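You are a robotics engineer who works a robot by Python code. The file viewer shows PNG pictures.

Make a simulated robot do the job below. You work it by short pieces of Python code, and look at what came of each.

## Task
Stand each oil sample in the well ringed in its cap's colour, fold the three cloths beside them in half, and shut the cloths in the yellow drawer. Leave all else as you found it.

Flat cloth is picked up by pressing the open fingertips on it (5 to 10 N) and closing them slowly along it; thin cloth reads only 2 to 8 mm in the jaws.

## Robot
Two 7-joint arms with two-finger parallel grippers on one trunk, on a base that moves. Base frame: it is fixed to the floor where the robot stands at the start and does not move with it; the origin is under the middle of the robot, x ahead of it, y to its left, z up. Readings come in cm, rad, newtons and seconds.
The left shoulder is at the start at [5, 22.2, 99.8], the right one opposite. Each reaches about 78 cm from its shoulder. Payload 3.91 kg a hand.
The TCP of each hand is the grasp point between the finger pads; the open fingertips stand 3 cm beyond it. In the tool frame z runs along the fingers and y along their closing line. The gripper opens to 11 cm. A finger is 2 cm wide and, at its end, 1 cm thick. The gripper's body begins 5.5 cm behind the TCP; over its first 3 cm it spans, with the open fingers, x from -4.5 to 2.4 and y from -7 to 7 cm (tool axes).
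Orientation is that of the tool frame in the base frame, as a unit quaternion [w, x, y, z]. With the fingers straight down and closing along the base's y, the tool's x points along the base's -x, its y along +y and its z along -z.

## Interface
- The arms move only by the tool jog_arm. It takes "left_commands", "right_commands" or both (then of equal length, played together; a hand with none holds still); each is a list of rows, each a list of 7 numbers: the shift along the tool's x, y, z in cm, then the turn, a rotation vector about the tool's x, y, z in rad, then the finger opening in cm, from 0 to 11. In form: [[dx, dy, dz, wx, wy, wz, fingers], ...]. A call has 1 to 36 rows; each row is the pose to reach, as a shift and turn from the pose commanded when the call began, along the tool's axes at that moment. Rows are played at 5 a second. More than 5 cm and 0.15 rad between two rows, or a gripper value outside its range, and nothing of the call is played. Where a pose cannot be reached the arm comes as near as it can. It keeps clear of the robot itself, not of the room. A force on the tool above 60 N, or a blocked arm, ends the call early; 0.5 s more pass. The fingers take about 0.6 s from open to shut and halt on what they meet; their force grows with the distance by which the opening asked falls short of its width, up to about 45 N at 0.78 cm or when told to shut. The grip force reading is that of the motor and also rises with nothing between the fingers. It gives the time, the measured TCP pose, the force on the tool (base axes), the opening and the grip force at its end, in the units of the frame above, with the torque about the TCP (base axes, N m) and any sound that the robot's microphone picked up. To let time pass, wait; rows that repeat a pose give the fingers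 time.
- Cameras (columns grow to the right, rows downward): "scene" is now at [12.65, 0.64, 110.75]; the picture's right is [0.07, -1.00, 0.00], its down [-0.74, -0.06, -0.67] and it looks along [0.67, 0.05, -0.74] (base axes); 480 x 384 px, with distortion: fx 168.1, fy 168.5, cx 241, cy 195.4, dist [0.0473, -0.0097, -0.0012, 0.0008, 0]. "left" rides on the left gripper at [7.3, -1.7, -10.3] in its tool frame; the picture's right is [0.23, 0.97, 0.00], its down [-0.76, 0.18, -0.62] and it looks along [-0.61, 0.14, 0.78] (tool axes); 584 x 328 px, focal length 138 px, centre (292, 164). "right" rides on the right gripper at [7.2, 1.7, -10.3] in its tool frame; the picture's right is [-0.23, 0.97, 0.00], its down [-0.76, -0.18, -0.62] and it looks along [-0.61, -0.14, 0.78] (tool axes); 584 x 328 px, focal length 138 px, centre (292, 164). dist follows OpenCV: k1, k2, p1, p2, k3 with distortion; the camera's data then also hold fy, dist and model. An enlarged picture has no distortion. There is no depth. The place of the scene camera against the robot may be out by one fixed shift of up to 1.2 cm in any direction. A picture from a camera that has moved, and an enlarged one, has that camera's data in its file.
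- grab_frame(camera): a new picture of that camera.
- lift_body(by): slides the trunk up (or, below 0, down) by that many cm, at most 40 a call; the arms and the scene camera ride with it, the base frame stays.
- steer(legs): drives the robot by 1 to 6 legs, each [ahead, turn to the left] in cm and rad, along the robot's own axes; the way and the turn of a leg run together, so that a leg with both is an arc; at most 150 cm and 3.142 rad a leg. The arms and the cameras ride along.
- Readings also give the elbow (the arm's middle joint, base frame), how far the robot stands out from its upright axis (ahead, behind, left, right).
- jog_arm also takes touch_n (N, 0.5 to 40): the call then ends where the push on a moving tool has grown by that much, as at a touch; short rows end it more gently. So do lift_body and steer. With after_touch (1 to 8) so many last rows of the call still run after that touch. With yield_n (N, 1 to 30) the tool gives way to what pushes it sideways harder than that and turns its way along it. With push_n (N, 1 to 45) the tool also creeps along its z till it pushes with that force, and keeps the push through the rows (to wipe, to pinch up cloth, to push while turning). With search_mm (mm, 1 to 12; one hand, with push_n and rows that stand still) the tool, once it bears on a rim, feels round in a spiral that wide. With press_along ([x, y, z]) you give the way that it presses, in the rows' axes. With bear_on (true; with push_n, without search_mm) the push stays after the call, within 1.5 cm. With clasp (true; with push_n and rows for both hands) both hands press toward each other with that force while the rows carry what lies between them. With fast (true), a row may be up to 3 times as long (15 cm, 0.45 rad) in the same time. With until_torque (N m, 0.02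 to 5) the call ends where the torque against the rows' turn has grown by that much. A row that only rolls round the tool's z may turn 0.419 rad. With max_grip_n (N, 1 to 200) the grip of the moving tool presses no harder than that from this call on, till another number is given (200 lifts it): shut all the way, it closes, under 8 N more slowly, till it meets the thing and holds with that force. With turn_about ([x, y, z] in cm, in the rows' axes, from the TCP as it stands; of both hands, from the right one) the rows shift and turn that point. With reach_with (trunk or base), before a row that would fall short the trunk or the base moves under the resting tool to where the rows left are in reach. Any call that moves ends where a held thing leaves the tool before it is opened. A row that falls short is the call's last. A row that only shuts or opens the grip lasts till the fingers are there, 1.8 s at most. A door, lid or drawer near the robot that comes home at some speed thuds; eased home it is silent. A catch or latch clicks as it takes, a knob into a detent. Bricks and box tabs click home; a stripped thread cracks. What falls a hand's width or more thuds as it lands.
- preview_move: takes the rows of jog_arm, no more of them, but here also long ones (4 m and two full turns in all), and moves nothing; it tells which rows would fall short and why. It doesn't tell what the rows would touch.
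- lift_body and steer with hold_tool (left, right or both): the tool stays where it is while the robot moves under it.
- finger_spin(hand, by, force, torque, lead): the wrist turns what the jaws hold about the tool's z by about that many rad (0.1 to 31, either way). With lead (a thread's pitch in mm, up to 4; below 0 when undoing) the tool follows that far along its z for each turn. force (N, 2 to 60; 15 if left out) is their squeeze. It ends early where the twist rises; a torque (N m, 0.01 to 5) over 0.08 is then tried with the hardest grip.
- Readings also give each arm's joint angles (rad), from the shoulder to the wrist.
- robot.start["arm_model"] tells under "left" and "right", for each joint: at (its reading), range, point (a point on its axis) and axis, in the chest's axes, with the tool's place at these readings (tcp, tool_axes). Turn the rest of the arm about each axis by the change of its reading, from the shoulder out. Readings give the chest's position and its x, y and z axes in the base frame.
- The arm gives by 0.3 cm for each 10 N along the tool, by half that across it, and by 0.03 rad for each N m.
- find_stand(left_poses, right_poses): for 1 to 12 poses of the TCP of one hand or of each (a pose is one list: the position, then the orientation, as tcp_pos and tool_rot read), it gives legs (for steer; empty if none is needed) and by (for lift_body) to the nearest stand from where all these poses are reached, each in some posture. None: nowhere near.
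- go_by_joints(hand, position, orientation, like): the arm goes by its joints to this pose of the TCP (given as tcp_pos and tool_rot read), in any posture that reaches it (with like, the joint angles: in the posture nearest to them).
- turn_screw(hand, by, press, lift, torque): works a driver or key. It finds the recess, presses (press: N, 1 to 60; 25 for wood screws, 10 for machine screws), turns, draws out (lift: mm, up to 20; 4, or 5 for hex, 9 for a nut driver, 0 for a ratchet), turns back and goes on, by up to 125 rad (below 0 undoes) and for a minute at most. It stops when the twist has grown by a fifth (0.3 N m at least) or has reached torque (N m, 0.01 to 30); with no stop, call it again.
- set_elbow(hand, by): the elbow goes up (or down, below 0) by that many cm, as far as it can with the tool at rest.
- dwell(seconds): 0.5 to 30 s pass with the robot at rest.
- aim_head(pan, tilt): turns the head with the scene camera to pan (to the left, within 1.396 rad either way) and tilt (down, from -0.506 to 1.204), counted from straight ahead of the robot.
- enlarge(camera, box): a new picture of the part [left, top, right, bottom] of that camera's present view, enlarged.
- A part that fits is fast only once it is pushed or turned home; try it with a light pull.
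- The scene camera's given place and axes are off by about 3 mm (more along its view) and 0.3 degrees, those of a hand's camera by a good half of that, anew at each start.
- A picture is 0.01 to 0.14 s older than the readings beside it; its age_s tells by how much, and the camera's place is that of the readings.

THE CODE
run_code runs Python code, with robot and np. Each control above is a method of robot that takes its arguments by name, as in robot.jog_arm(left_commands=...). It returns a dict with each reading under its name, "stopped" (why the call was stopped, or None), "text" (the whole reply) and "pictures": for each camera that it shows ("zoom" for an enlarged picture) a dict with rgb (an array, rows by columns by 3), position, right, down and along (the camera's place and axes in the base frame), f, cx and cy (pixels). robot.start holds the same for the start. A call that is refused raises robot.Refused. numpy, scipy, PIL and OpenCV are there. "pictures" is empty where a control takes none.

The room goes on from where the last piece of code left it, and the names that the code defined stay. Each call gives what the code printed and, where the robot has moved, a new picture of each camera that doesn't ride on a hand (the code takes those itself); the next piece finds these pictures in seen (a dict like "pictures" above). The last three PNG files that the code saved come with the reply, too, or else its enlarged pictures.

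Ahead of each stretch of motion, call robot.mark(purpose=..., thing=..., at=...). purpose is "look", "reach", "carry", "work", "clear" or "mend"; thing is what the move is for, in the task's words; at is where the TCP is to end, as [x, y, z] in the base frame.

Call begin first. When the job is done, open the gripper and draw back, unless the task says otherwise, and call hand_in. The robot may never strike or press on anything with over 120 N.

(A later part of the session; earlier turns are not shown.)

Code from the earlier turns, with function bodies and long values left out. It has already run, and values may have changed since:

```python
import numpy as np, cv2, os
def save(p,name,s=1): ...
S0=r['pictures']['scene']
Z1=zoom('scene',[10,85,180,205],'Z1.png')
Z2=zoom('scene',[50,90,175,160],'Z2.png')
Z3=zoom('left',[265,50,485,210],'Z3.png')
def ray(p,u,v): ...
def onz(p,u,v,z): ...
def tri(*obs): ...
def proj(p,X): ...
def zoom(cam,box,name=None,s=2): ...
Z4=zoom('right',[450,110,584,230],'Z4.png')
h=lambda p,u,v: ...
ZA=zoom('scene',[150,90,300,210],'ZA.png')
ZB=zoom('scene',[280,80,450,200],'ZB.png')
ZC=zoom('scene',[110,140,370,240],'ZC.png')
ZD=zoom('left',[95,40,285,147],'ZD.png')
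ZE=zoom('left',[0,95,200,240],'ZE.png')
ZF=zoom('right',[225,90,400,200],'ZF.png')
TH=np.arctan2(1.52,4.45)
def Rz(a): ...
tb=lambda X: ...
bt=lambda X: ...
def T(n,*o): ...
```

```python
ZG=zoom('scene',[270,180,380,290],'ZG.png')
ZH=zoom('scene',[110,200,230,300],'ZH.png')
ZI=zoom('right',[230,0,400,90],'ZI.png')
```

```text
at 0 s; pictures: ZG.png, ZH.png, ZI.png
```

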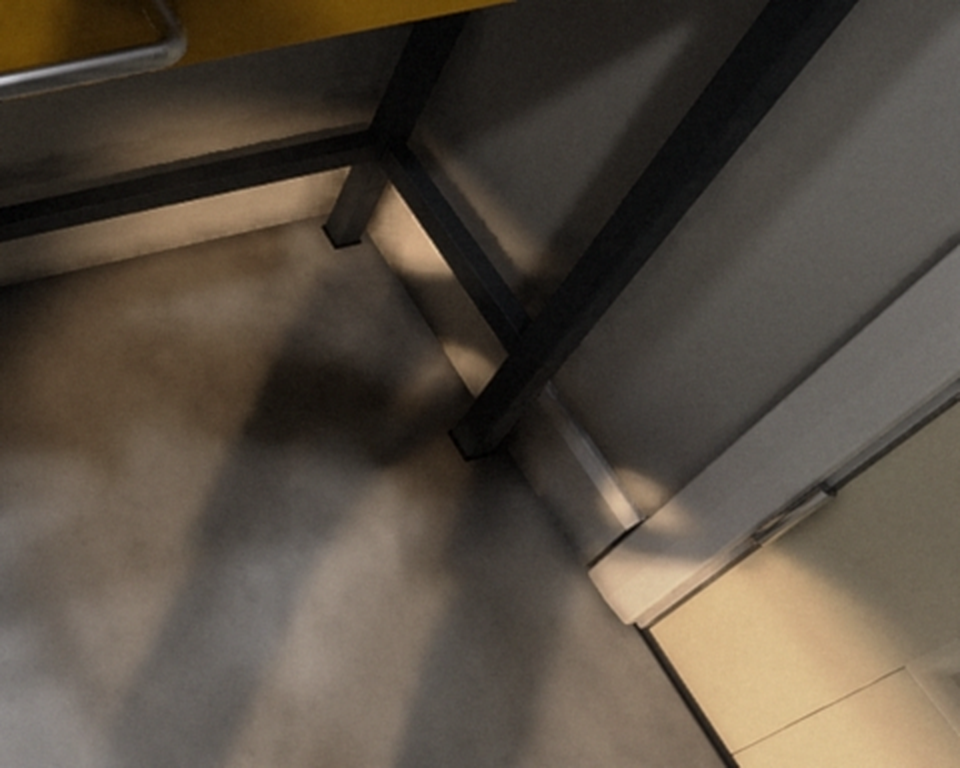

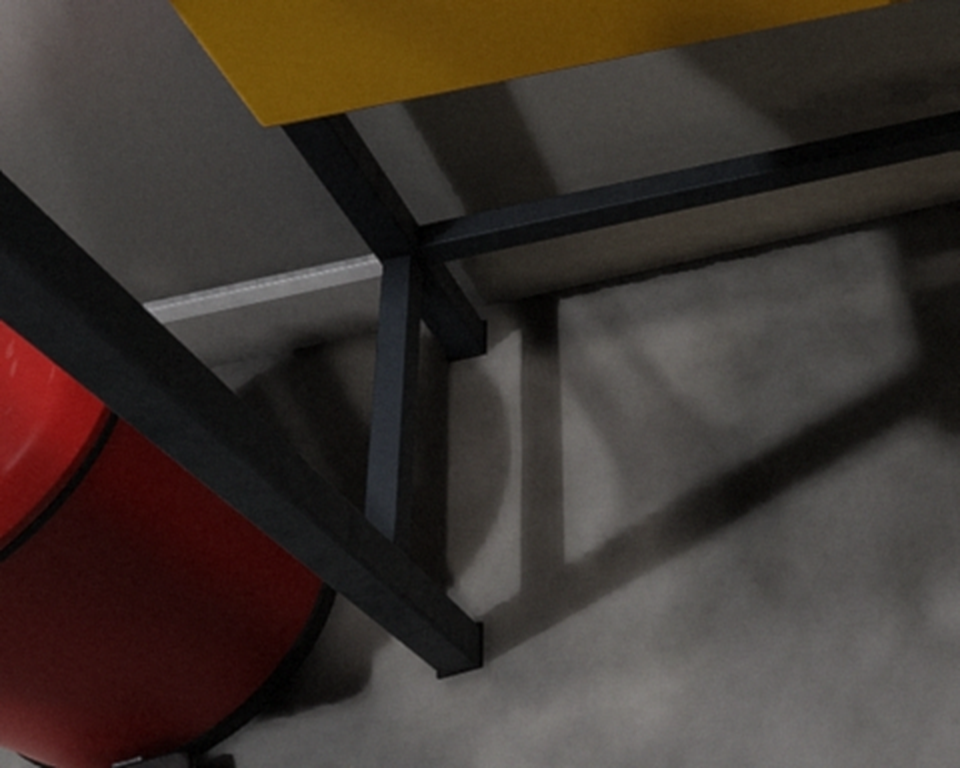

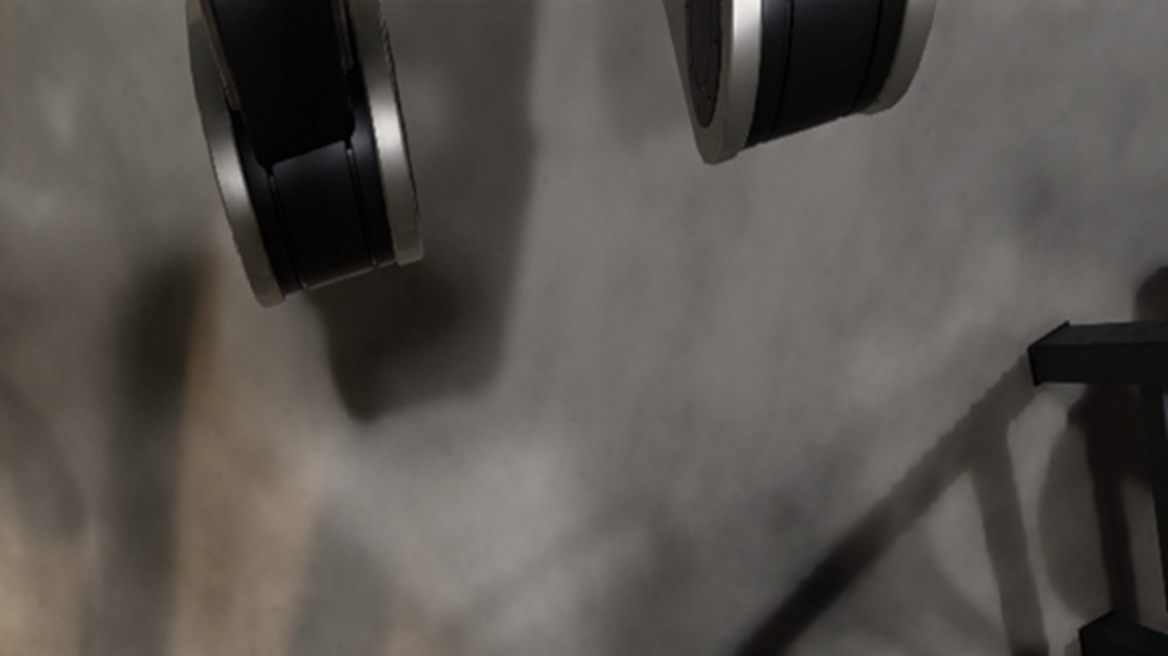

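```python
for n,p,u,v in [('back skirt',ZG,0,286),('back skirt',ZG,322,216),('right skirt',ZG,370,238),('right skirt',ZG,470,388),('right skirt',ZG,585,565),('frame',ZG,628,622),('legBR fl',ZG,336,249),('legBR fr',ZG,360,244),('legFR fl',ZG,467,461),('legFR fr',ZG,495,455),('legFL fl',ZH,438,678),('legFL fr',ZH,482,666),('legBL fr',ZH,486,352),('legBL br',ZH,486,320),('back skirt',ZH,560,295),('back skirt',ZH,940,208)]:
    X=onz(*h(p,u,v),0); print(n,X,tb(X))
T('knee R',(S0,845/3,957/3),h(ZI,340,278))
T('knee L',(S0,622/3,935/3),h(ZI,805,132))
T('legFL fr',h(ZH,482,666),h(ZI,1029,347))
from scipy.spatial.transform import Rotation as Rot, Slerp
def q2R(q): return Rot.from_quat([q[1],q[2],q[3],q[0]]).as_matrix()
def R2q(R):
    x,y,z,w=Rot.from_matrix(R).as_quat(); return [float(w),float(x),float(y),float(z)]
RD=np.diag([-1.,1,-1])
def ori(yaw=0,tilt=0,roll=0):
    # bench axes: yaw about z, tilt>0 = fingers point forward (away from the robot), roll>0 = fingers point to the left
    return Rz(TH+yaw)@Rot.from_rotvec([0,-tilt,0]).as_matrix()@Rot.from_rotvec([roll,0,0]).as_matrix()@RD
def pose(Xb,**k): return [float(a) for a in bt(Xb)]+R2q(ori(**k))
lp=[pose([75.4,30.3,93]),pose([75.4,30.3,102]),pose([71,7,93]),pose([51.4,29,93]),pose([51.4,10.4,93]),pose([51.4,10.4,102])]
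r=robot.find_stand(left_poses=lp); print(r['text'])
lp=[pose([61,2,87.4]),pose([50,2,87.4]),pose([72,2,87.4])]
rp=[pose([61,-16,87.4]),pose([50,-16,87.4]),pose([72,-16,87.4])]
r=robot.find_stand(left_poses=lp,right_poses=rp); print(r['text'])
lp=[pose([61,-51,87.4]),pose([50,-51,87.4])]
rp=[pose([61,-68,87.4]),pose([50,-68,87.4])]
r=robot.find_stand(left_poses=lp,right_poses=rp); print(r['text'])
```

```text
back skirt [86.45 -4.83  0.  ] [ 80.25 -32.52   0.  ]
back skirt [ 98.83 -41.83   0.  ] [ 80.   -71.53   0.  ]
right skirt [ 96.07 -46.78   0.  ] [ 75.79 -75.32   0.  ]
right skirt [ 77.53 -53.5    0.  ] [ 56.07 -75.69   0.  ]
right skirt [ 59.65 -59.7   -0.  ] [ 37.15 -75.78  -0.  ]
frame [ 54.67 -61.98   0.  ] [ 31.7  -76.32   0.  ]
legBR fl [ 94.23 -42.66   0.  ] [ 75.39 -70.83   0.  ]
legBR fr [ 95.14 -45.49   0.  ] [ 75.32 -73.8    0.  ]
legFR fl [ 69.33 -51.25   0.  ] [ 49.04 -70.91   0.  ]
legFR fr [ 70.18 -54.17   0.  ] [ 48.9  -73.95   0.  ]
legFL fl [35.71 47.05  0.  ] [49.   32.98  0.  ]
legFL fr [36.77 43.99  0.  ] [49.02 29.75  0.  ]
legBL fr [61.77 52.55  0.  ] [75.44 29.76  0.  ]
legBL br [64.8  53.62  0.  ] [78.65 29.8   0.  ]
back skirt [67.75 47.66  0.  ] [79.52 23.21  0.  ]
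back skirt [79.56 13.7   0.  ] [ 79.71 -12.75   0.  ]
knee R [ 20.97 -11.72  43.58] [0.02, 0.02] bench [ 16.05 -17.87  43.58]
knee L [21.16 12.49 40.57] [0.44, 0.44] bench [24.06  4.98 40.57]
legFL fr [36.53 43.62  0.35] [0.27, 0.27] bench [48.67 29.47  0.35]
legs: [[0.0, 0.785], [21.21, 0.0], [0.0, -0.785]]
by: 20.0
legs: [[0.0, 0.321], [23.72, 0.0], [0.0, -0.059]]
by: 0.0
legs: [[0.0, -0.675], [48.02, 0.0], [0.0, 0.675]]
by: 0.0
at 0 s; pictures: scene
```

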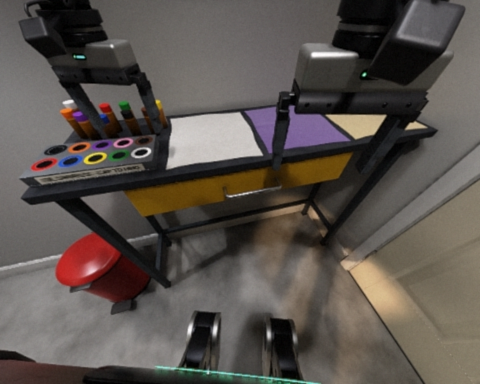

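```python
ST={}
def upd(r,show=True):
    for k,v in r.items():
        if k not in('pictures','text'): ST[k]=v
    if show:
        print('t',r.get('t'),'stopped:',r.get('stopped'))
        for s in('left','right'):
            if s+'_tcp_pos' in r:
                print(s,'bench',tb(r[s+'_tcp_pos']),'F',r[s+'_wrist_force'],'gap',r[s+'_finger_gap'],'grip',r[s+'_gripper_force'],'elbow',tb(r[s+'_elbow']),'q',np.array(r[s+'_joint angles']))
        extra=[k for k in r if k not in robot.start]
        for k in extra: print(k,r[k])
    return r
upd(robot.start,False)
robot.mark(purpose='reach',thing='oil samples',at=[float(a) for a in bt([66.8,21.3,108.5])])
r=upd(robot.lift_body(by=12))
r=upd(robot.steer(legs=[[23,0.331]]))
print(r['text'])
L1=robot.grab_frame(camera='left')['pictures']['left']; save(L1,'L1.png',2)
R1=robot.grab_frame(camera='right')['pictures']['right']; save(R1,'R1.png',2)
S1=robot.grab_frame(camera='scene')['pictures']['scene']; save(S1,'S1.png',2.5)
```

```text
t 2.0 stopped: None
left bench [ 49.94   9.47 108.43] F [-0.4, -0.1, -1.0] gap 11.0 grip 0.0 elbow [ 35.39  33.99 123.  ] q [ 2.17  0.86 -1.87  1.67 -1.18  1.7  -2.37]
right bench [ 27.75 -19.94 109.78] F [-0.7, -0.5, -1.4] gap 11.0 grip 0.1 elbow [ 14.63 -44.73 122.3 ] q [ 1.98  0.61 -1.41  2.01 -1.09  1.77 -1.66]
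t 4.2 stopped: None
left bench [ 66.79  21.45 108.46] F [0.1, 1.2, 0.1] gap 11.0 grip 0.0 elbow [ 45.01  39.89 123.  ] q [ 2.17  0.86 -1.87  1.67 -1.18  1.7  -2.37]
right bench [ 55.39 -13.58 109.82] F [-1.1, -2.2, 0.0] gap 11.0 grip 0.0 elbow [ 51.08 -41.33 122.3 ] q [ 1.98  0.61 -1.41  2.01 -1.09  1.77 -1.66]
t: 4.2
left_tcp_pos: [56.27, 41.89, 108.46]
left_tool_rot: [0.0, -0.165, 0.986, 0.0]
left_wrist_force: [0.1, 1.2, 0.1]
left_moment: [-0.19, 0.13, -0.18]
left_finger_gap: 11.0
left_gripper_force: 0.0
left_joint angles: [2.169, 0.864, -1.871, 1.669, -1.176, 1.698, -2.37]
left_elbow: [29.7, 52.3, 123.0]
right_tcp_pos: [56.81, 5.05, 109.82]
right_tool_rot: [0.002, -0.164, 0.986, -0.001]
right_wrist_force: [-1.1, -2.2, 0.0]
right_moment: [0.22, -0.29, 0.09]
right_finger_gap: 11.0
right_gripper_force: 0.0
right_joint angles: [1.983, 0.609, -1.414, 2.011, -1.091, 1.77, -1.662]
right_elbow: [61.7, -22.6, 122.3]
trunk travel left (down, up): [-36.0, 12.3]
robot x, y, heading: [22.67, 3.71, 0.333]
stands out: [49.0, 29.0, 50.0, 44.0]
chest position: [22.66, 3.75, 111.76]
chest axes: [[0.9453, 0.3261, 0.0002], [-0.3261, 0.9453, 0.0001], [-0.0002, -0.0002, 1.0]]
head pan, tilt: [0.073, 0.84]
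at 4 s; pictures: scene, L1.png, R1.png, S1.png
```

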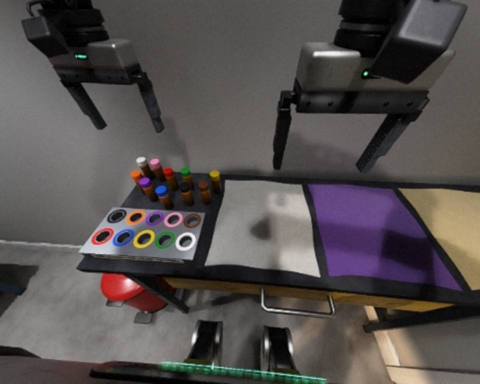

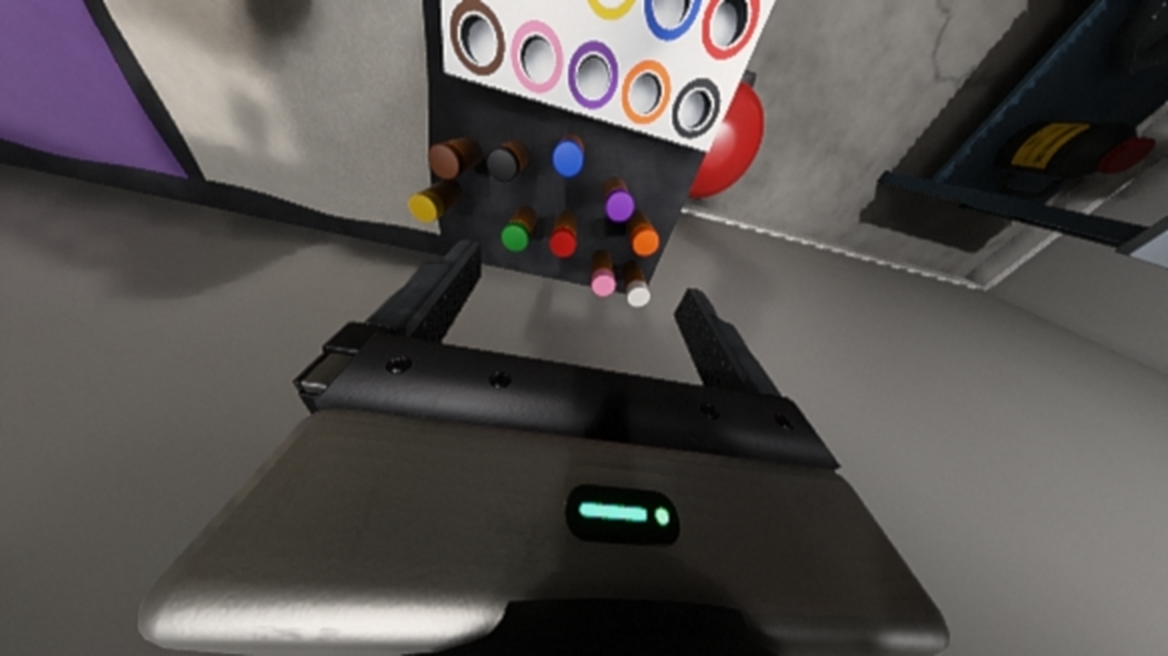

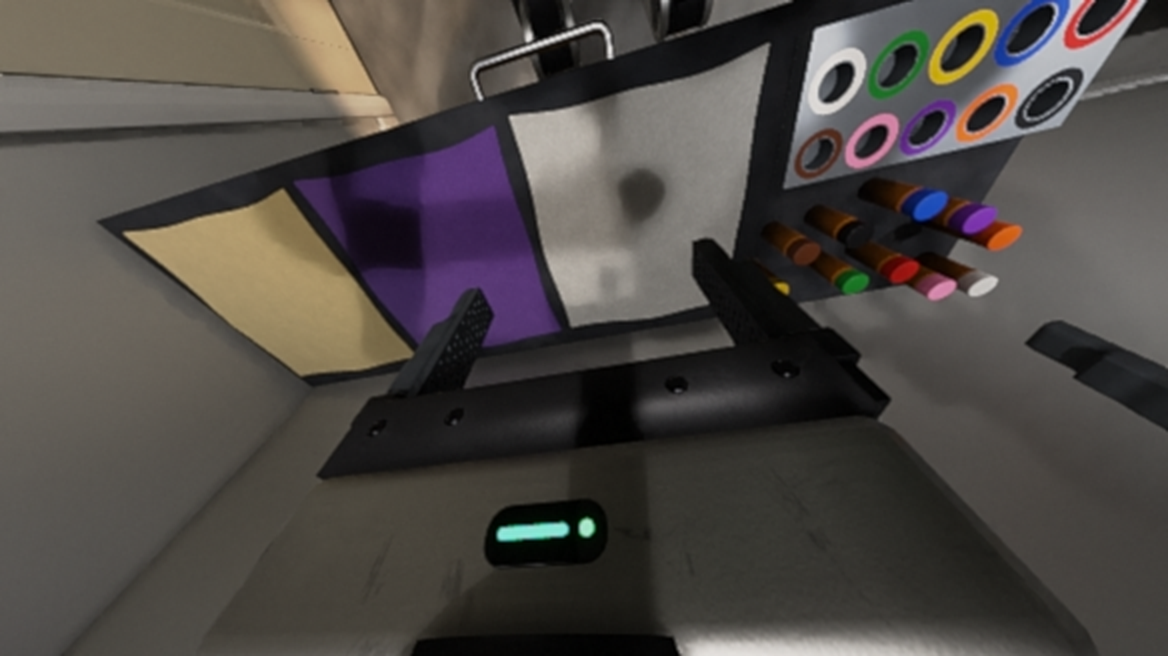

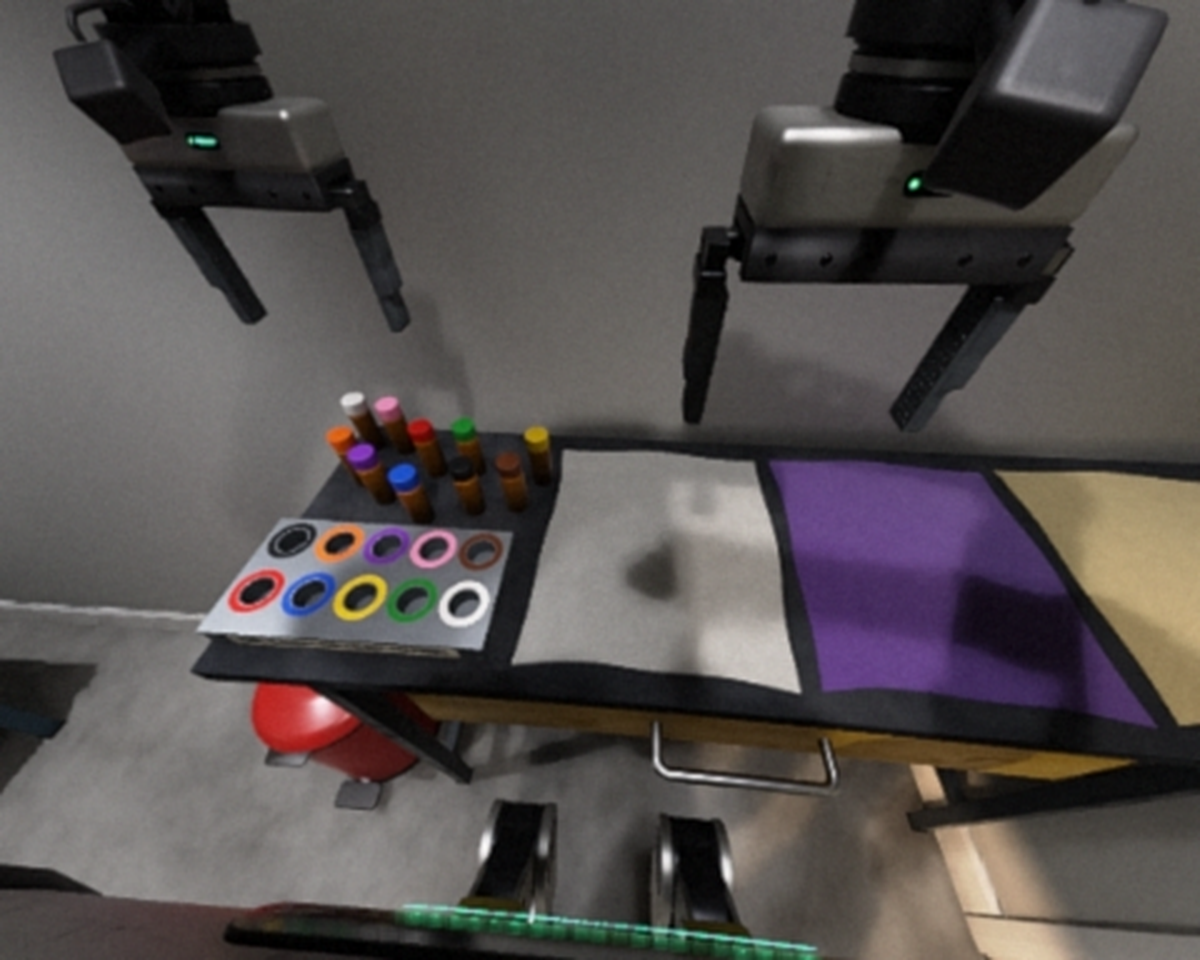

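```python
A1=zoom('left',[195,60,345,160],'A1.png')
A2=zoom('right',[372,78,522,160],'A2.png')
A3=zoom('scene',[125,145,230,220],'A3.png')
A4=zoom('left',[210,0,400,85])
A5=zoom('right',[385,0,584,100])
A6=zoom('scene',[75,195,215,270])
```

```text
at 4 s; pictures: A1.png, A2.png, A3.png
```

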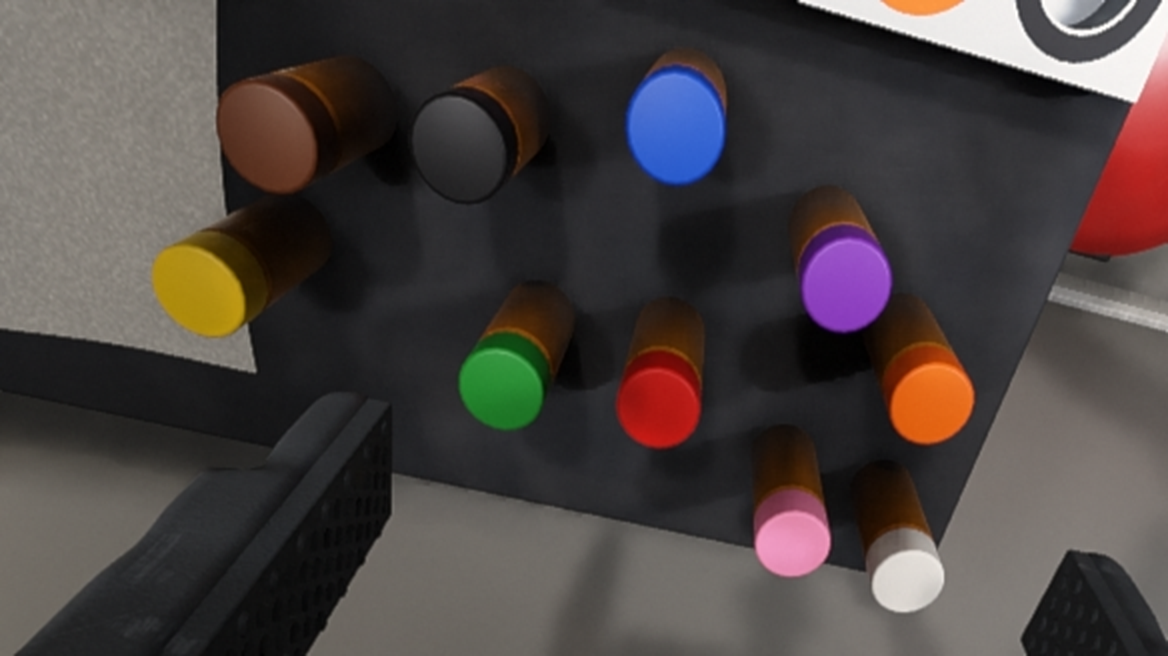

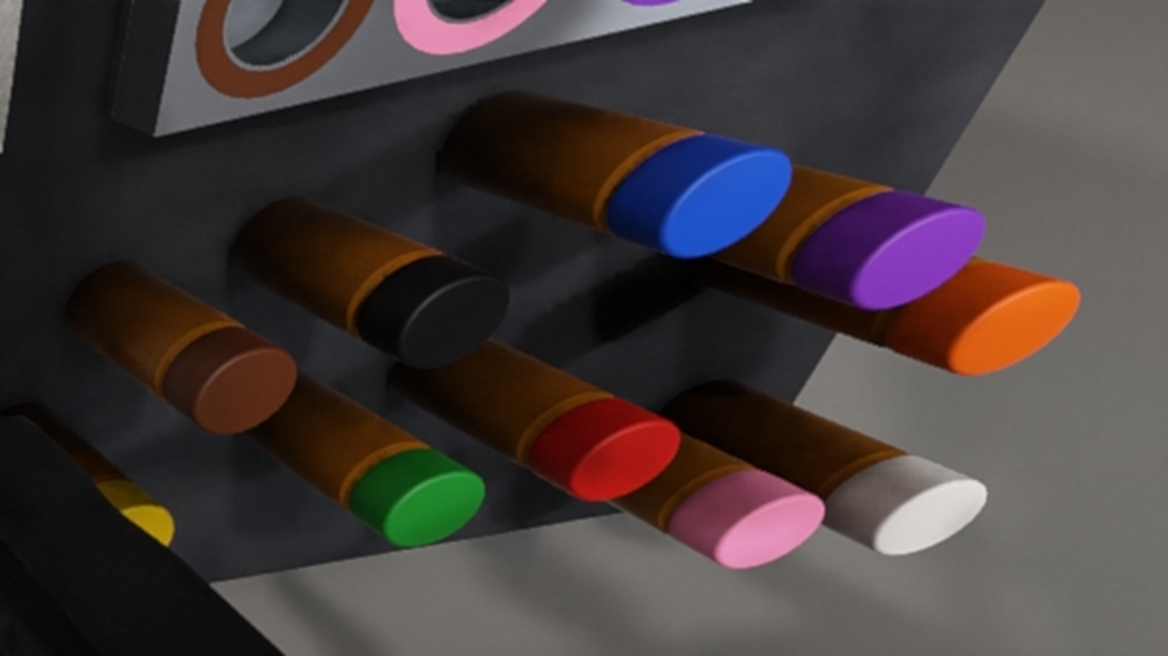

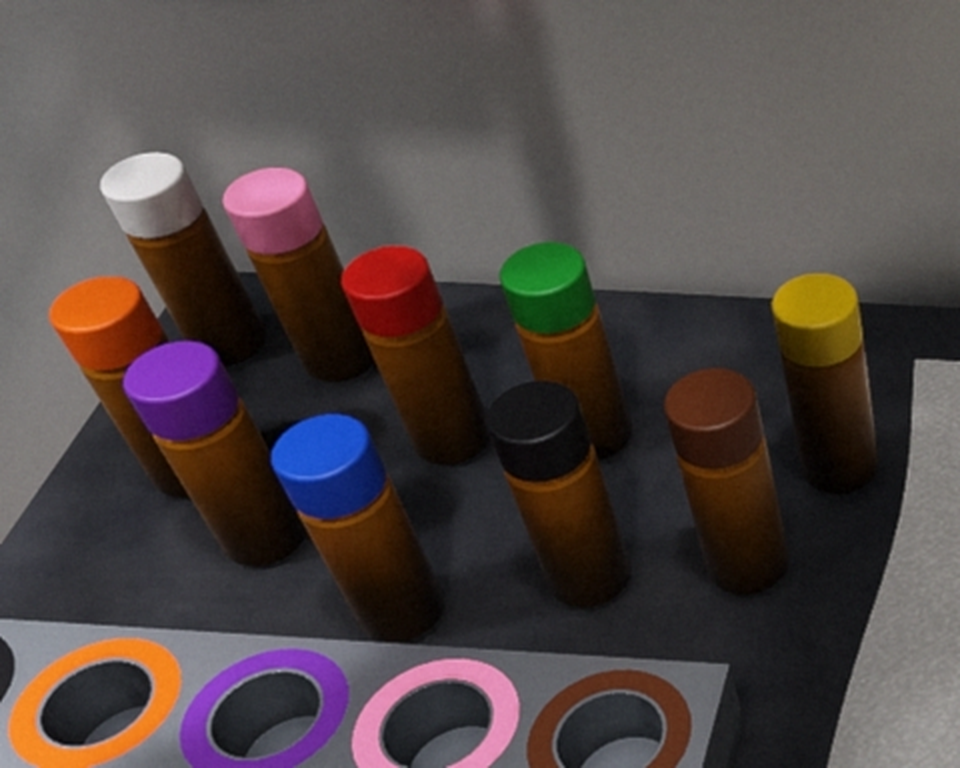

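```python
save(A4,'A4.png',2);save(A5,'A5.png',2);save(A6,'A6.png',2)
for p in (A1,A2,A3,A4,A5,A6): print(p['f'],p['position'])
```

```text
454.0 [ 49.93  37.91 118.76]
538.9 [ 49.31   4.36 120.23]
784.1 [ 34.41   8.48 122.7 ]
425.5 [ 49.93  37.91 118.76]
406.2 [ 49.31   4.36 120.23]
598.2 [ 34.41   8.48 122.7 ]
at 4 s; pictures: A4.png, A5.png, A6.png
```

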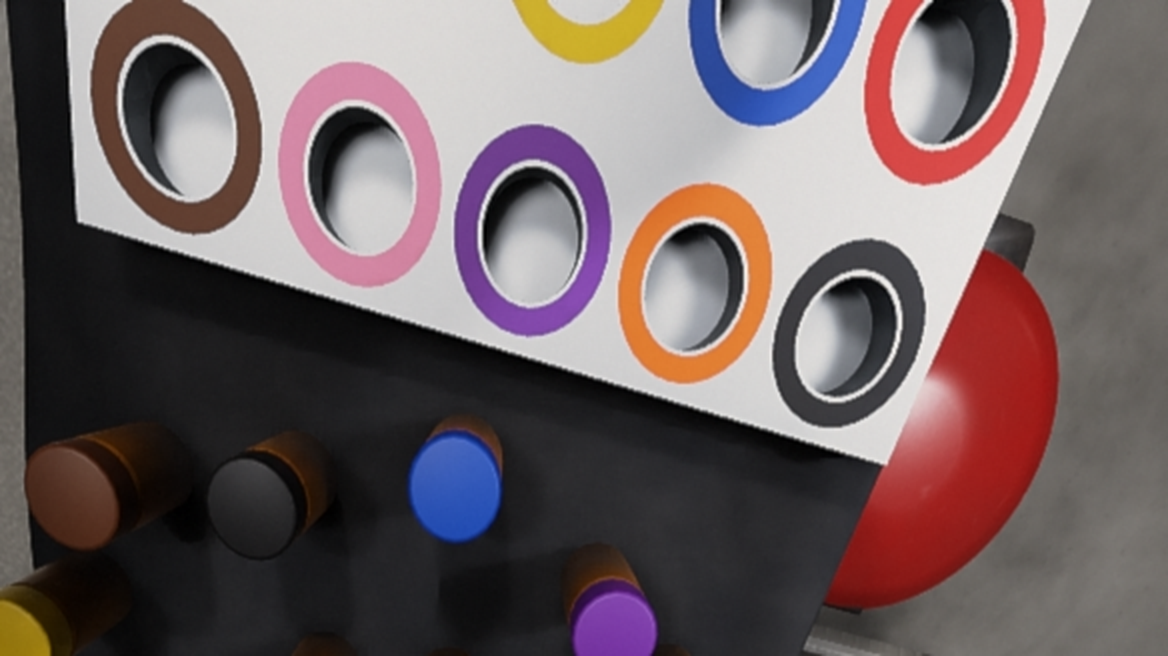

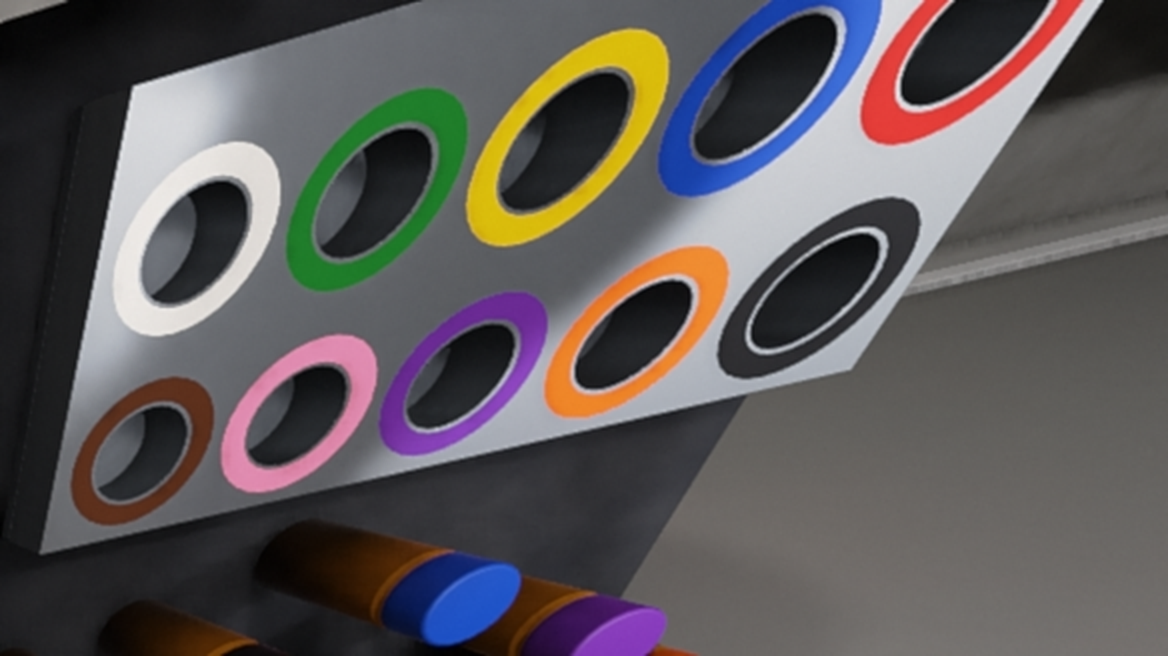

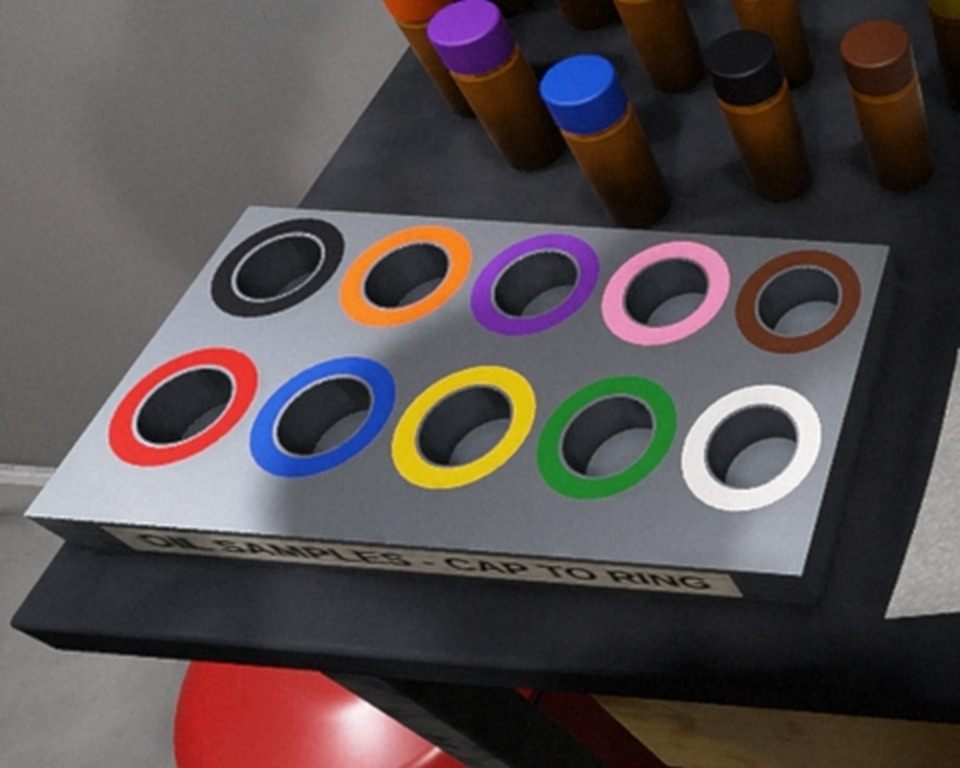

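```python
from scipy.ndimage import map_coordinates, gaussian_filter
from scipy.optimize import least_squares
def samp(p,X,sig=0.6):
    uv=proj(p,X.reshape(-1,3)); im=p['rgb'].astype(float)
    out=np.stack([map_coordinates(gaussian_filter(im[...,c],sig),[uv[:,1],uv[:,0]],order=1,cval=np.nan) for c in range(3)],1)
    return out.reshape(X.shape[:-1]+(3,))
def fitcirc(p,C,r,w=0.3,n=72,it=3,fixr=False):
    C=np.array(C,float)
    for k in range(it):
        a=np.linspace(0,2*np.pi,n,endpoint=False); rs=np.arange(r-w,r+w,0.01)
        X=C+np.stack([np.cos(a)[:,None]*rs,np.sin(a)[:,None]*rs,0*a[:,None]*rs],-1)
        s=samp(p,X); g=np.linalg.norm(s[:,4:]-s[:,:-4],axis=2); ok=np.isfinite(g).all(1)
        if ok.sum()<n*0.45: return None
        g=g[ok]; i=g.argmax(1); gm=g.max(1)
        wgt=np.clip(g-0.6*gm[:,None],0,None)*(np.abs(np.arange(g.shape[1])[None]-i[:,None])<8)
        rr=(wgt*rs[2:-2]).sum(1)/wgt.sum(1); P=C[:2]+np.stack([np.cos(a[ok])*rr,np.sin(a[ok])*rr],1)
        r0=r
        f=lambda x:np.linalg.norm(P-x[:2],axis=1)-(r0 if fixr else x[2])
        s=least_squares(f,[C[0],C[1],r],loss='cauchy',f_scale=0.02); C[:2]=s.x[:2]; r=r0 if fixr else s.x[2]
        w=max(0.15,w*0.6); inl=(np.abs(f(s.x))<0.04).sum()/n
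    return C,r,inl
WN=[['white','green','yellow','blue','red'],['brown','pink','purple','orange','black']]
W0={n:bt([51.38+5.5*i,10.42+4.69*j,87.45]) for i in range(2) for j,n in enumerate(WN[i])}
views={'Z1':(Z1,'s'),'Z2':(Z2,'s'),'Z3':(Z3,'l'),'Z4':(Z4,'r'),'A4':(A4,'l'),'A5':(A5,'r'),'A6':(A6,'s')}
OBS=[]
for vn,(p,c) in views.items():
    for n,X in W0.items():
        f=fitcirc(p,X,2.2,w=0.55 if c!='l' else 0.35,it=4)
        if f and f[2]>0.5 and abs(f[1]-2.15)<0.2:
            print(vn,n,tb(f[0])[:2],round(f[1],3),round(f[2],2)); OBS.append(('w_'+n,p,c,proj(p,f[0])[0]))
```

```text
Z1 white [51.62 10.68] 2.166 0.85
Z1 green [51.61 15.38] 2.122 0.82
Z1 yellow [51.6  20.07] 2.165 0.89
Z1 blue [51.59 24.77] 2.135 0.85
Z1 red [51.57 29.46] 2.12 0.83
Z1 brown [57.1 10.7] 2.136 0.88
Z1 pink [57.1  15.39] 2.168 0.83
Z1 purple [57.1 20.1] 2.162 0.72
Z1 orange [57.08 24.78] 2.169 0.74
Z1 black [57.06 29.47] 2.122 0.78
Z2 white [51.6  10.66] 2.162 0.96
Z2 green [51.59 15.36] 2.128 0.92
Z2 yellow [51.58 20.05] 2.159 0.96
Z2 blue [51.57 24.75] 2.137 0.99
Z2 brown [57.08 10.67] 2.136 0.92
Z2 pink [57.08 15.37] 2.161 0.92
Z2 purple [57.07 20.06] 2.157 0.85
Z2 orange [57.05 24.75] 2.159 0.85
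Z2 black [57.05 29.44] 2.121 0.6
Z3 white [51.47 10.35] 2.139 1.0
Z3 green [51.48 15.  ] 2.103 0.99
Z3 yellow [51.53 19.66] 2.124 0.99
Z3 blue [51.53 24.32] 2.111 1.0
Z3 red [51.54 28.98] 2.097 1.0
Z3 brown [56.89 10.32] 2.107 1.0
Z3 pink [56.92 14.98] 2.141 0.82
Z3 purple [56.91 19.66] 2.078 0.67
Z3 orange [56.97 24.29] 2.116 0.92
Z3 black [56.98 28.95] 2.099 0.92
Z4 white [51.47 10.19] 2.208 0.99
Z4 green [51.48 14.96] 2.159 0.92
Z4 brown [57.04 10.18] 2.167 0.94
Z4 pink [57.08 14.96] 2.206 0.89
A4 brown [57.35 10.56] 2.136 0.86
A5 white [51.62 10.26] 2.194 1.0
A5 green [51.63 15.03] 2.163 1.0
A5 yellow [51.66 19.82] 2.197 1.0
A5 brown [57.19 10.23] 2.167 1.0
A5 pink [57.21 15.02] 2.2 1.0
A5 purple [57.22 19.8 ] 2.173 1.0
A5 orange [57.24 24.59] 2.162 1.0
A5 black [57.27 29.38] 2.162 1.0
at 4 s; pictures: none, as the robot has not moved
```

```python
OBS=[]
def bestfit(p,X,r,span=0.6,step=0.3,rtol=0.12,w=0.3):
    best=None
    for dx in np.arange(-span,span+1e-6,step):
        for dy in np.arange(-span,span+1e-6,step):
            f=fitcirc(p,np.array(X)+[dx,dy,0],r,w=w,it=2,n=48)
            if f and abs(f[1]-r)<rtol and (best is None or f[2]>best[2]): best=f
    return best and fitcirc(p,best[0],best[1],w=0.12,it=2)
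_cache={}
def samp(p,X,sig=0.6):
    k=id(p['rgb'])
    if k not in _cache: _cache[k]=(p['rgb'],[gaussian_filter(p['rgb'][...,c].astype(float),sig) for c in range(3)])
    uv=proj(p,X.reshape(-1,3))
    out=np.stack([map_coordinates(ch,[uv[:,1],uv[:,0]],order=1,cval=np.nan) for ch in _cache[k][1]],1)
    return out.reshape(X.shape[:-1]+(3,))
stand={'Z1':0,'Z2':0,'Z3':0,'Z4':0,'A4':1,'A5':1,'A6':1}
for vn,(p,c) in views.items():
    for n,X in W0.items():
        f=bestfit(p,X+bt([0.25,0.05,0]),2.15,span=0.3)
        if f and f[2]>0.6:
            if vn in('A4','A6'): print(vn,n,tb(f[0])[:2],round(f[1],3),round(f[2],2))
            OBS.append(('w_'+n,p,c,stand[vn],proj(p,f[0])[0]))
caps={'A1':dict(brown=(268,136),black=(460,148),blue=(676,126),purple=(846,287),yellow=(199,290),green=(502,387),red=(659,406),orange=(931,402),pink=(792,543),white=(908,581)),
'A2':dict(brown=(246,390),black=(454,321),blue=(727,203),purple=(919,258),green=(435,509),red=(627,459),orange=(1014,328),pink=(770,531),white=(931,517)),
'A3':dict(brown=(711,399),black=(533,411),blue=(322,447),purple=(172,372),yellow=(815,303),green=(543,269),red=(386,274),orange=(98,306),pink=(266,193),white=(143,178)),
'Z2':dict(orange=(129,282),red=(412,232),green=(559,213),black=(574,281)),'Z4':dict(green=(970,550),yellow=(669,604),brown=(777,533))}
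for vn,d in caps.items():
    for n,(u,v) in d.items():
        OBS.append(('c_'+n,globals()[vn],{'A1':'l','A2':'r','A3':'s','Z2':'s','Z4':'r'}[vn],int(vn[0]=='A'),np.array(h(0,u,v)[1:])))
for n,o in {'wnl':[(Z2,881,728,'s',0),(Z3,138,206,'l',0),(Z4,536,99,'r',0),(A6,885,619,'s',1)],'wfl':[(Z2,919,327,'s',0),(Z4,443,530,'r',0),(A1,256,373,'l',1),(A3,915,360,'s',1)],
  'wnr':[(ZA,723,413,'s',0),(ZD,123,452,'l',0)],'pnl':[(ZA,762,402,'s',0),(ZD,73,473,'l',0)],'leg':[(ZH,482,666,'s',0),(ZI,1029,347,'r',0)]}.items():
    for p,u,v,c,s in o: OBS.append((n,p,c,s,np.array(h(0,u,v)[1:])))
def fix(p,e,b=None):
    M=np.stack([p['right'],p['down'],p['along']],1).astype(float); u,s,vt=np.linalg.svd(M); M=u@vt
    q=dict(p); pos=np.array(p['position'],float)+M@e[:3]; M=M@Rot.from_rotvec(e[3:6]).as_matrix()
    if b is not None:
        c=np.array([22.67,3.71,0]); pos=Rz(b[2])@(pos-c)+c+[b[0],b[1],0]; M=Rz(b[2])@M
    q['position']=pos; q['right'],q['down'],q['along']=M.T; return q
def bundle(OBS,sb=0.1):
    names=sorted(set(o[0] for o in OBS)); names=[n for n in names if sum(o[0]==n for o in OBS)>1]
    X0=np.array([tri(*[(o[1],*o[4]) for o in OBS if o[0]==n])[0] for n in names])
    ci={'s':0,'l':1,'r':2}
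    pri=np.array([.7,.7,.7,.005,.005,.005]+[.17,.17,.17,.003,.003,.003]*2+[sb,sb,sb/50])
    def f(x):
        X=x[21:].reshape(-1,3); res=[]; cc={}
        for n,p,c,s,uv in OBS:
            if n not in names: continue
            if id(p) not in cc: cc[id(p)]=fix(p,x[6*ci[c]:6*ci[c]+6],x[18:21] if s==0 else None)
            res+=list((proj(cc[id(p)],X[names.index(n)])[0]-uv)/(0.4 if n[:2]=='w_' else 0.8))
        return np.concatenate([res,x[:21]/pri])
    s=least_squares(f,np.concatenate([np.zeros(21),X0.ravel()]),loss='soft_l1',x_scale='jac')
    print('rms',np.sqrt(np.mean(s.fun[:-21]**2)),'max',np.abs(s.fun[:-21]).max())
    return s.x[:21],dict(zip(names,s.x[21:].reshape(-1,3)))
E,P=bundle(OBS)
for i in range(3): print(E[6*i:6*i+3],np.degrees(E[6*i+3:6*i+6]))
print(E[18:20],np.degrees(E[20]))
for n,X in P.items(): print(n,tb(X))
```

```text
A4 red [51.93 29.42] 2.136 0.67
A4 brown [57.35 10.56] 2.136 0.86
A4 pink [57.37 15.27] 2.142 1.0
A4 purple [57.39 19.98] 2.138 1.0
A4 orange [57.41 24.69] 2.135 1.0
A4 black [57.43 29.4 ] 2.131 1.0
A6 white [52.16 10.77] 2.174 1.0
A6 green [52.15 15.5 ] 2.146 1.0
A6 yellow [52.15 20.24] 2.173 1.0
A6 blue [52.14 24.97] 2.149 1.0
A6 red [52.14 29.7 ] 2.141 1.0
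A6 brown [57.68 10.78] 2.151 1.0
A6 pink [57.68 15.51] 2.175 1.0
A6 purple [57.67 20.24] 2.152 1.0
A6 orange [57.67 24.97] 2.149 1.0
A6 black [57.66 29.71] 2.142 0.99
rms 1.2527685988004442 max 5.135358609656464
[ 0.52  0.47 -0.55] [-0.15  0.2   0.47]
[-0.02  0.07 -0.23] [-0.23 -0.04 -0.08]
[ 0.03 -0.06  0.34] [ 0.01  0.04 -0.05]
[-0.03 -0.  ] -0.052105701155906806
c_black [65.   13.63 91.47]
c_blue [63.18 19.07 91.6 ]
c_brown [65.85  8.73 91.52]
c_green [71.19 15.19 91.53]
c_orange [68.57 28.18 91.55]
c_pink [74.33 25.37 91.58]
c_purple [65.89 24.61 91.57]
c_red [70.64 19.99 91.53]
c_white [74.85 29.78 91.59]
c_yellow [70.31  6.48 91.49]
leg [49.11 30.22 -2.28]
pnl [ 47.54 -21.54  84.11]
w_black [57.43 29.5  87.08]
w_blue [51.83 24.76 87.05]
w_brown [57.36 10.32 87.  ]
w_green [51.8  15.16 87.  ]
w_orange [57.42 24.71 87.06]
w_pink [57.39 15.12 87.02]
w_purple [57.4  19.93 87.04]
w_red [51.84 29.53 87.09]
w_white [51.78 10.37 86.98]
w_yellow [51.82 19.97 87.03]
wfl [75.99  4.66 84.03]
wnl [47.66  5.57 84.02]
wnr [ 47.16 -19.63  84.13]
at 4 s; pictures: none, as the robot has not moved
```

```python
ci={'s':0,'l':1,'r':2}
FX=lambda p,c,s=1:fix(p,E[6*ci[c]:6*ci[c]+6],E[18:21] if s==0 else None)
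for n,p,c,s,uv in OBS:
    if n in P:
        e=proj(FX(p,c,s),P[n])[0]-uv
        if np.abs(e).max()>0.9: print(n,c,s,round(p['f']),e)
for n in ['pink','purple','orange','black']:
    for p,c in((A4,'l'),(A5,'r'),(A6,'s')):
        f=fitcirc(FX(p,c),P['w_'+n],1.3,w=0.08,it=1); print(n,c,'hole',round(f[1],3),f[0]-P['w_'+n],f[2])
for n in ['blue','purple','orange','white','green','yellow']:
    f=fitcirc(FX(A1,'l'),P['c_'+n],1.18,w=0.15,it=2); print(n,'cap',round(f[1],3),f[0]-P['c_'+n],f[2])
def topview(p,z,x0,x1,y0,y1,s=30):
    xs=np.arange(x1,x0,-1/s); ys=np.arange(y1,y0,-1/s)
    G=np.stack(np.meshgrid(xs,ys,indexing='ij'),-1); G=np.concatenate([G,np.full(G.shape[:2]+(1,),z)],-1)@Rz(TH).T
    uv=proj(p,G.reshape(-1,3)).reshape(G.shape[:2]+(2,)).astype(np.float32)
    fr=((G-p['position'])@np.array(p['along']))>0; uv[~fr]=-10
    return cv2.remap(p['rgb'],uv[...,0],uv[...,1],cv2.INTER_CUBIC)
B1=zoom('left',[275,10,380,75],'B1.png')
B2=zoom('scene',[145,165,215,220],'B2.png')
save(topview(FX(B1,'l'),87.02,54,61,17,33,70),'top.png')
```

```text
c_purple l 1 454 [ 0.06 -0.97]
c_brown r 1 539 [-1.39 -0.05]
c_black r 1 539 [-1.75 -0.32]
c_green r 1 539 [-1.73 -0.35]
c_red r 1 539 [-1.92  0.1 ]
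c_orange r 1 539 [-1.84 -0.05]
c_brown s 1 784 [-2.29 -0.05]
c_black s 1 784 [-1.89  1.02]
c_blue s 1 784 [-3.25  0.09]
c_purple s 1 784 [-3.32 -0.28]
c_yellow s 1 784 [-1.37 -1.57]
c_green s 1 784 [-2.33 -0.29]
c_red s 1 784 [-2.85 -0.39]
c_orange s 1 784 [-3.65 -0.21]
c_pink s 1 784 [-3.51 -0.61]
c_white s 1 784 [-4.11 -0.74]
c_orange s 0 679 [-3.13 -0.18]
c_red s 0 679 [-2.85  0.2 ]
c_green s 0 679 [-2.14 -0.22]
c_black s 0 679 [-0.63 -1.43]
wnl r 0 378 [ 0.07 -0.98]
wfl r 0 378 [-1.03 -0.84]
wfl s 1 784 [-0.26 -1.81]
wnr s 0 543 [ 0.43 -2.73]
pnl s 0 543 [ 0.41 -2.98]
pink l hole 1.347 [-0.01 -0.01  0.  ] 0.9444444444444444
pink r hole 1.351 [-0. -0.  0.] 1.0
pink s hole 1.352 [ 0. -0.  0.] 1.0
purple l hole 1.346 [-0.   -0.01  0.  ] 0.8472222222222222
purple r hole 1.344 [-0.   -0.01  0.  ] 0.9861111111111112
purple s hole 1.343 [ 0.   -0.01  0.  ] 1.0
orange l hole 1.355 [ 0. -0.  0.] 0.9583333333333334
orange r hole 1.341 [-0.   -0.02  0.  ] 1.0
orange s hole 1.343 [ 0.01 -0.01  0.  ] 1.0
black l hole 1.354 [0. 0. 0.] 1.0
black r hole 1.337 [-0.01 -0.03  0.  ] 1.0
black s hole 1.336 [ 0.01 -0.    0.  ] 1.0
blue cap 1.252 [0.05 0.06 0.  ] 1.0
purple cap 1.268 [0.02 0.02 0.  ] 1.0
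orange cap 1.283 [0.04 0.1  0.  ] 0.9861111111111112
white cap 1.282 [0.05 0.04 0.  ] 0.9722222222222222
green cap 1.271 [0.07 0.03 0.  ] 1.0
yellow cap 1.262 [0.06 0.02 0.  ] 0.9444444444444444
at 4 s; pictures: B1.png, B2.png, top.png
```

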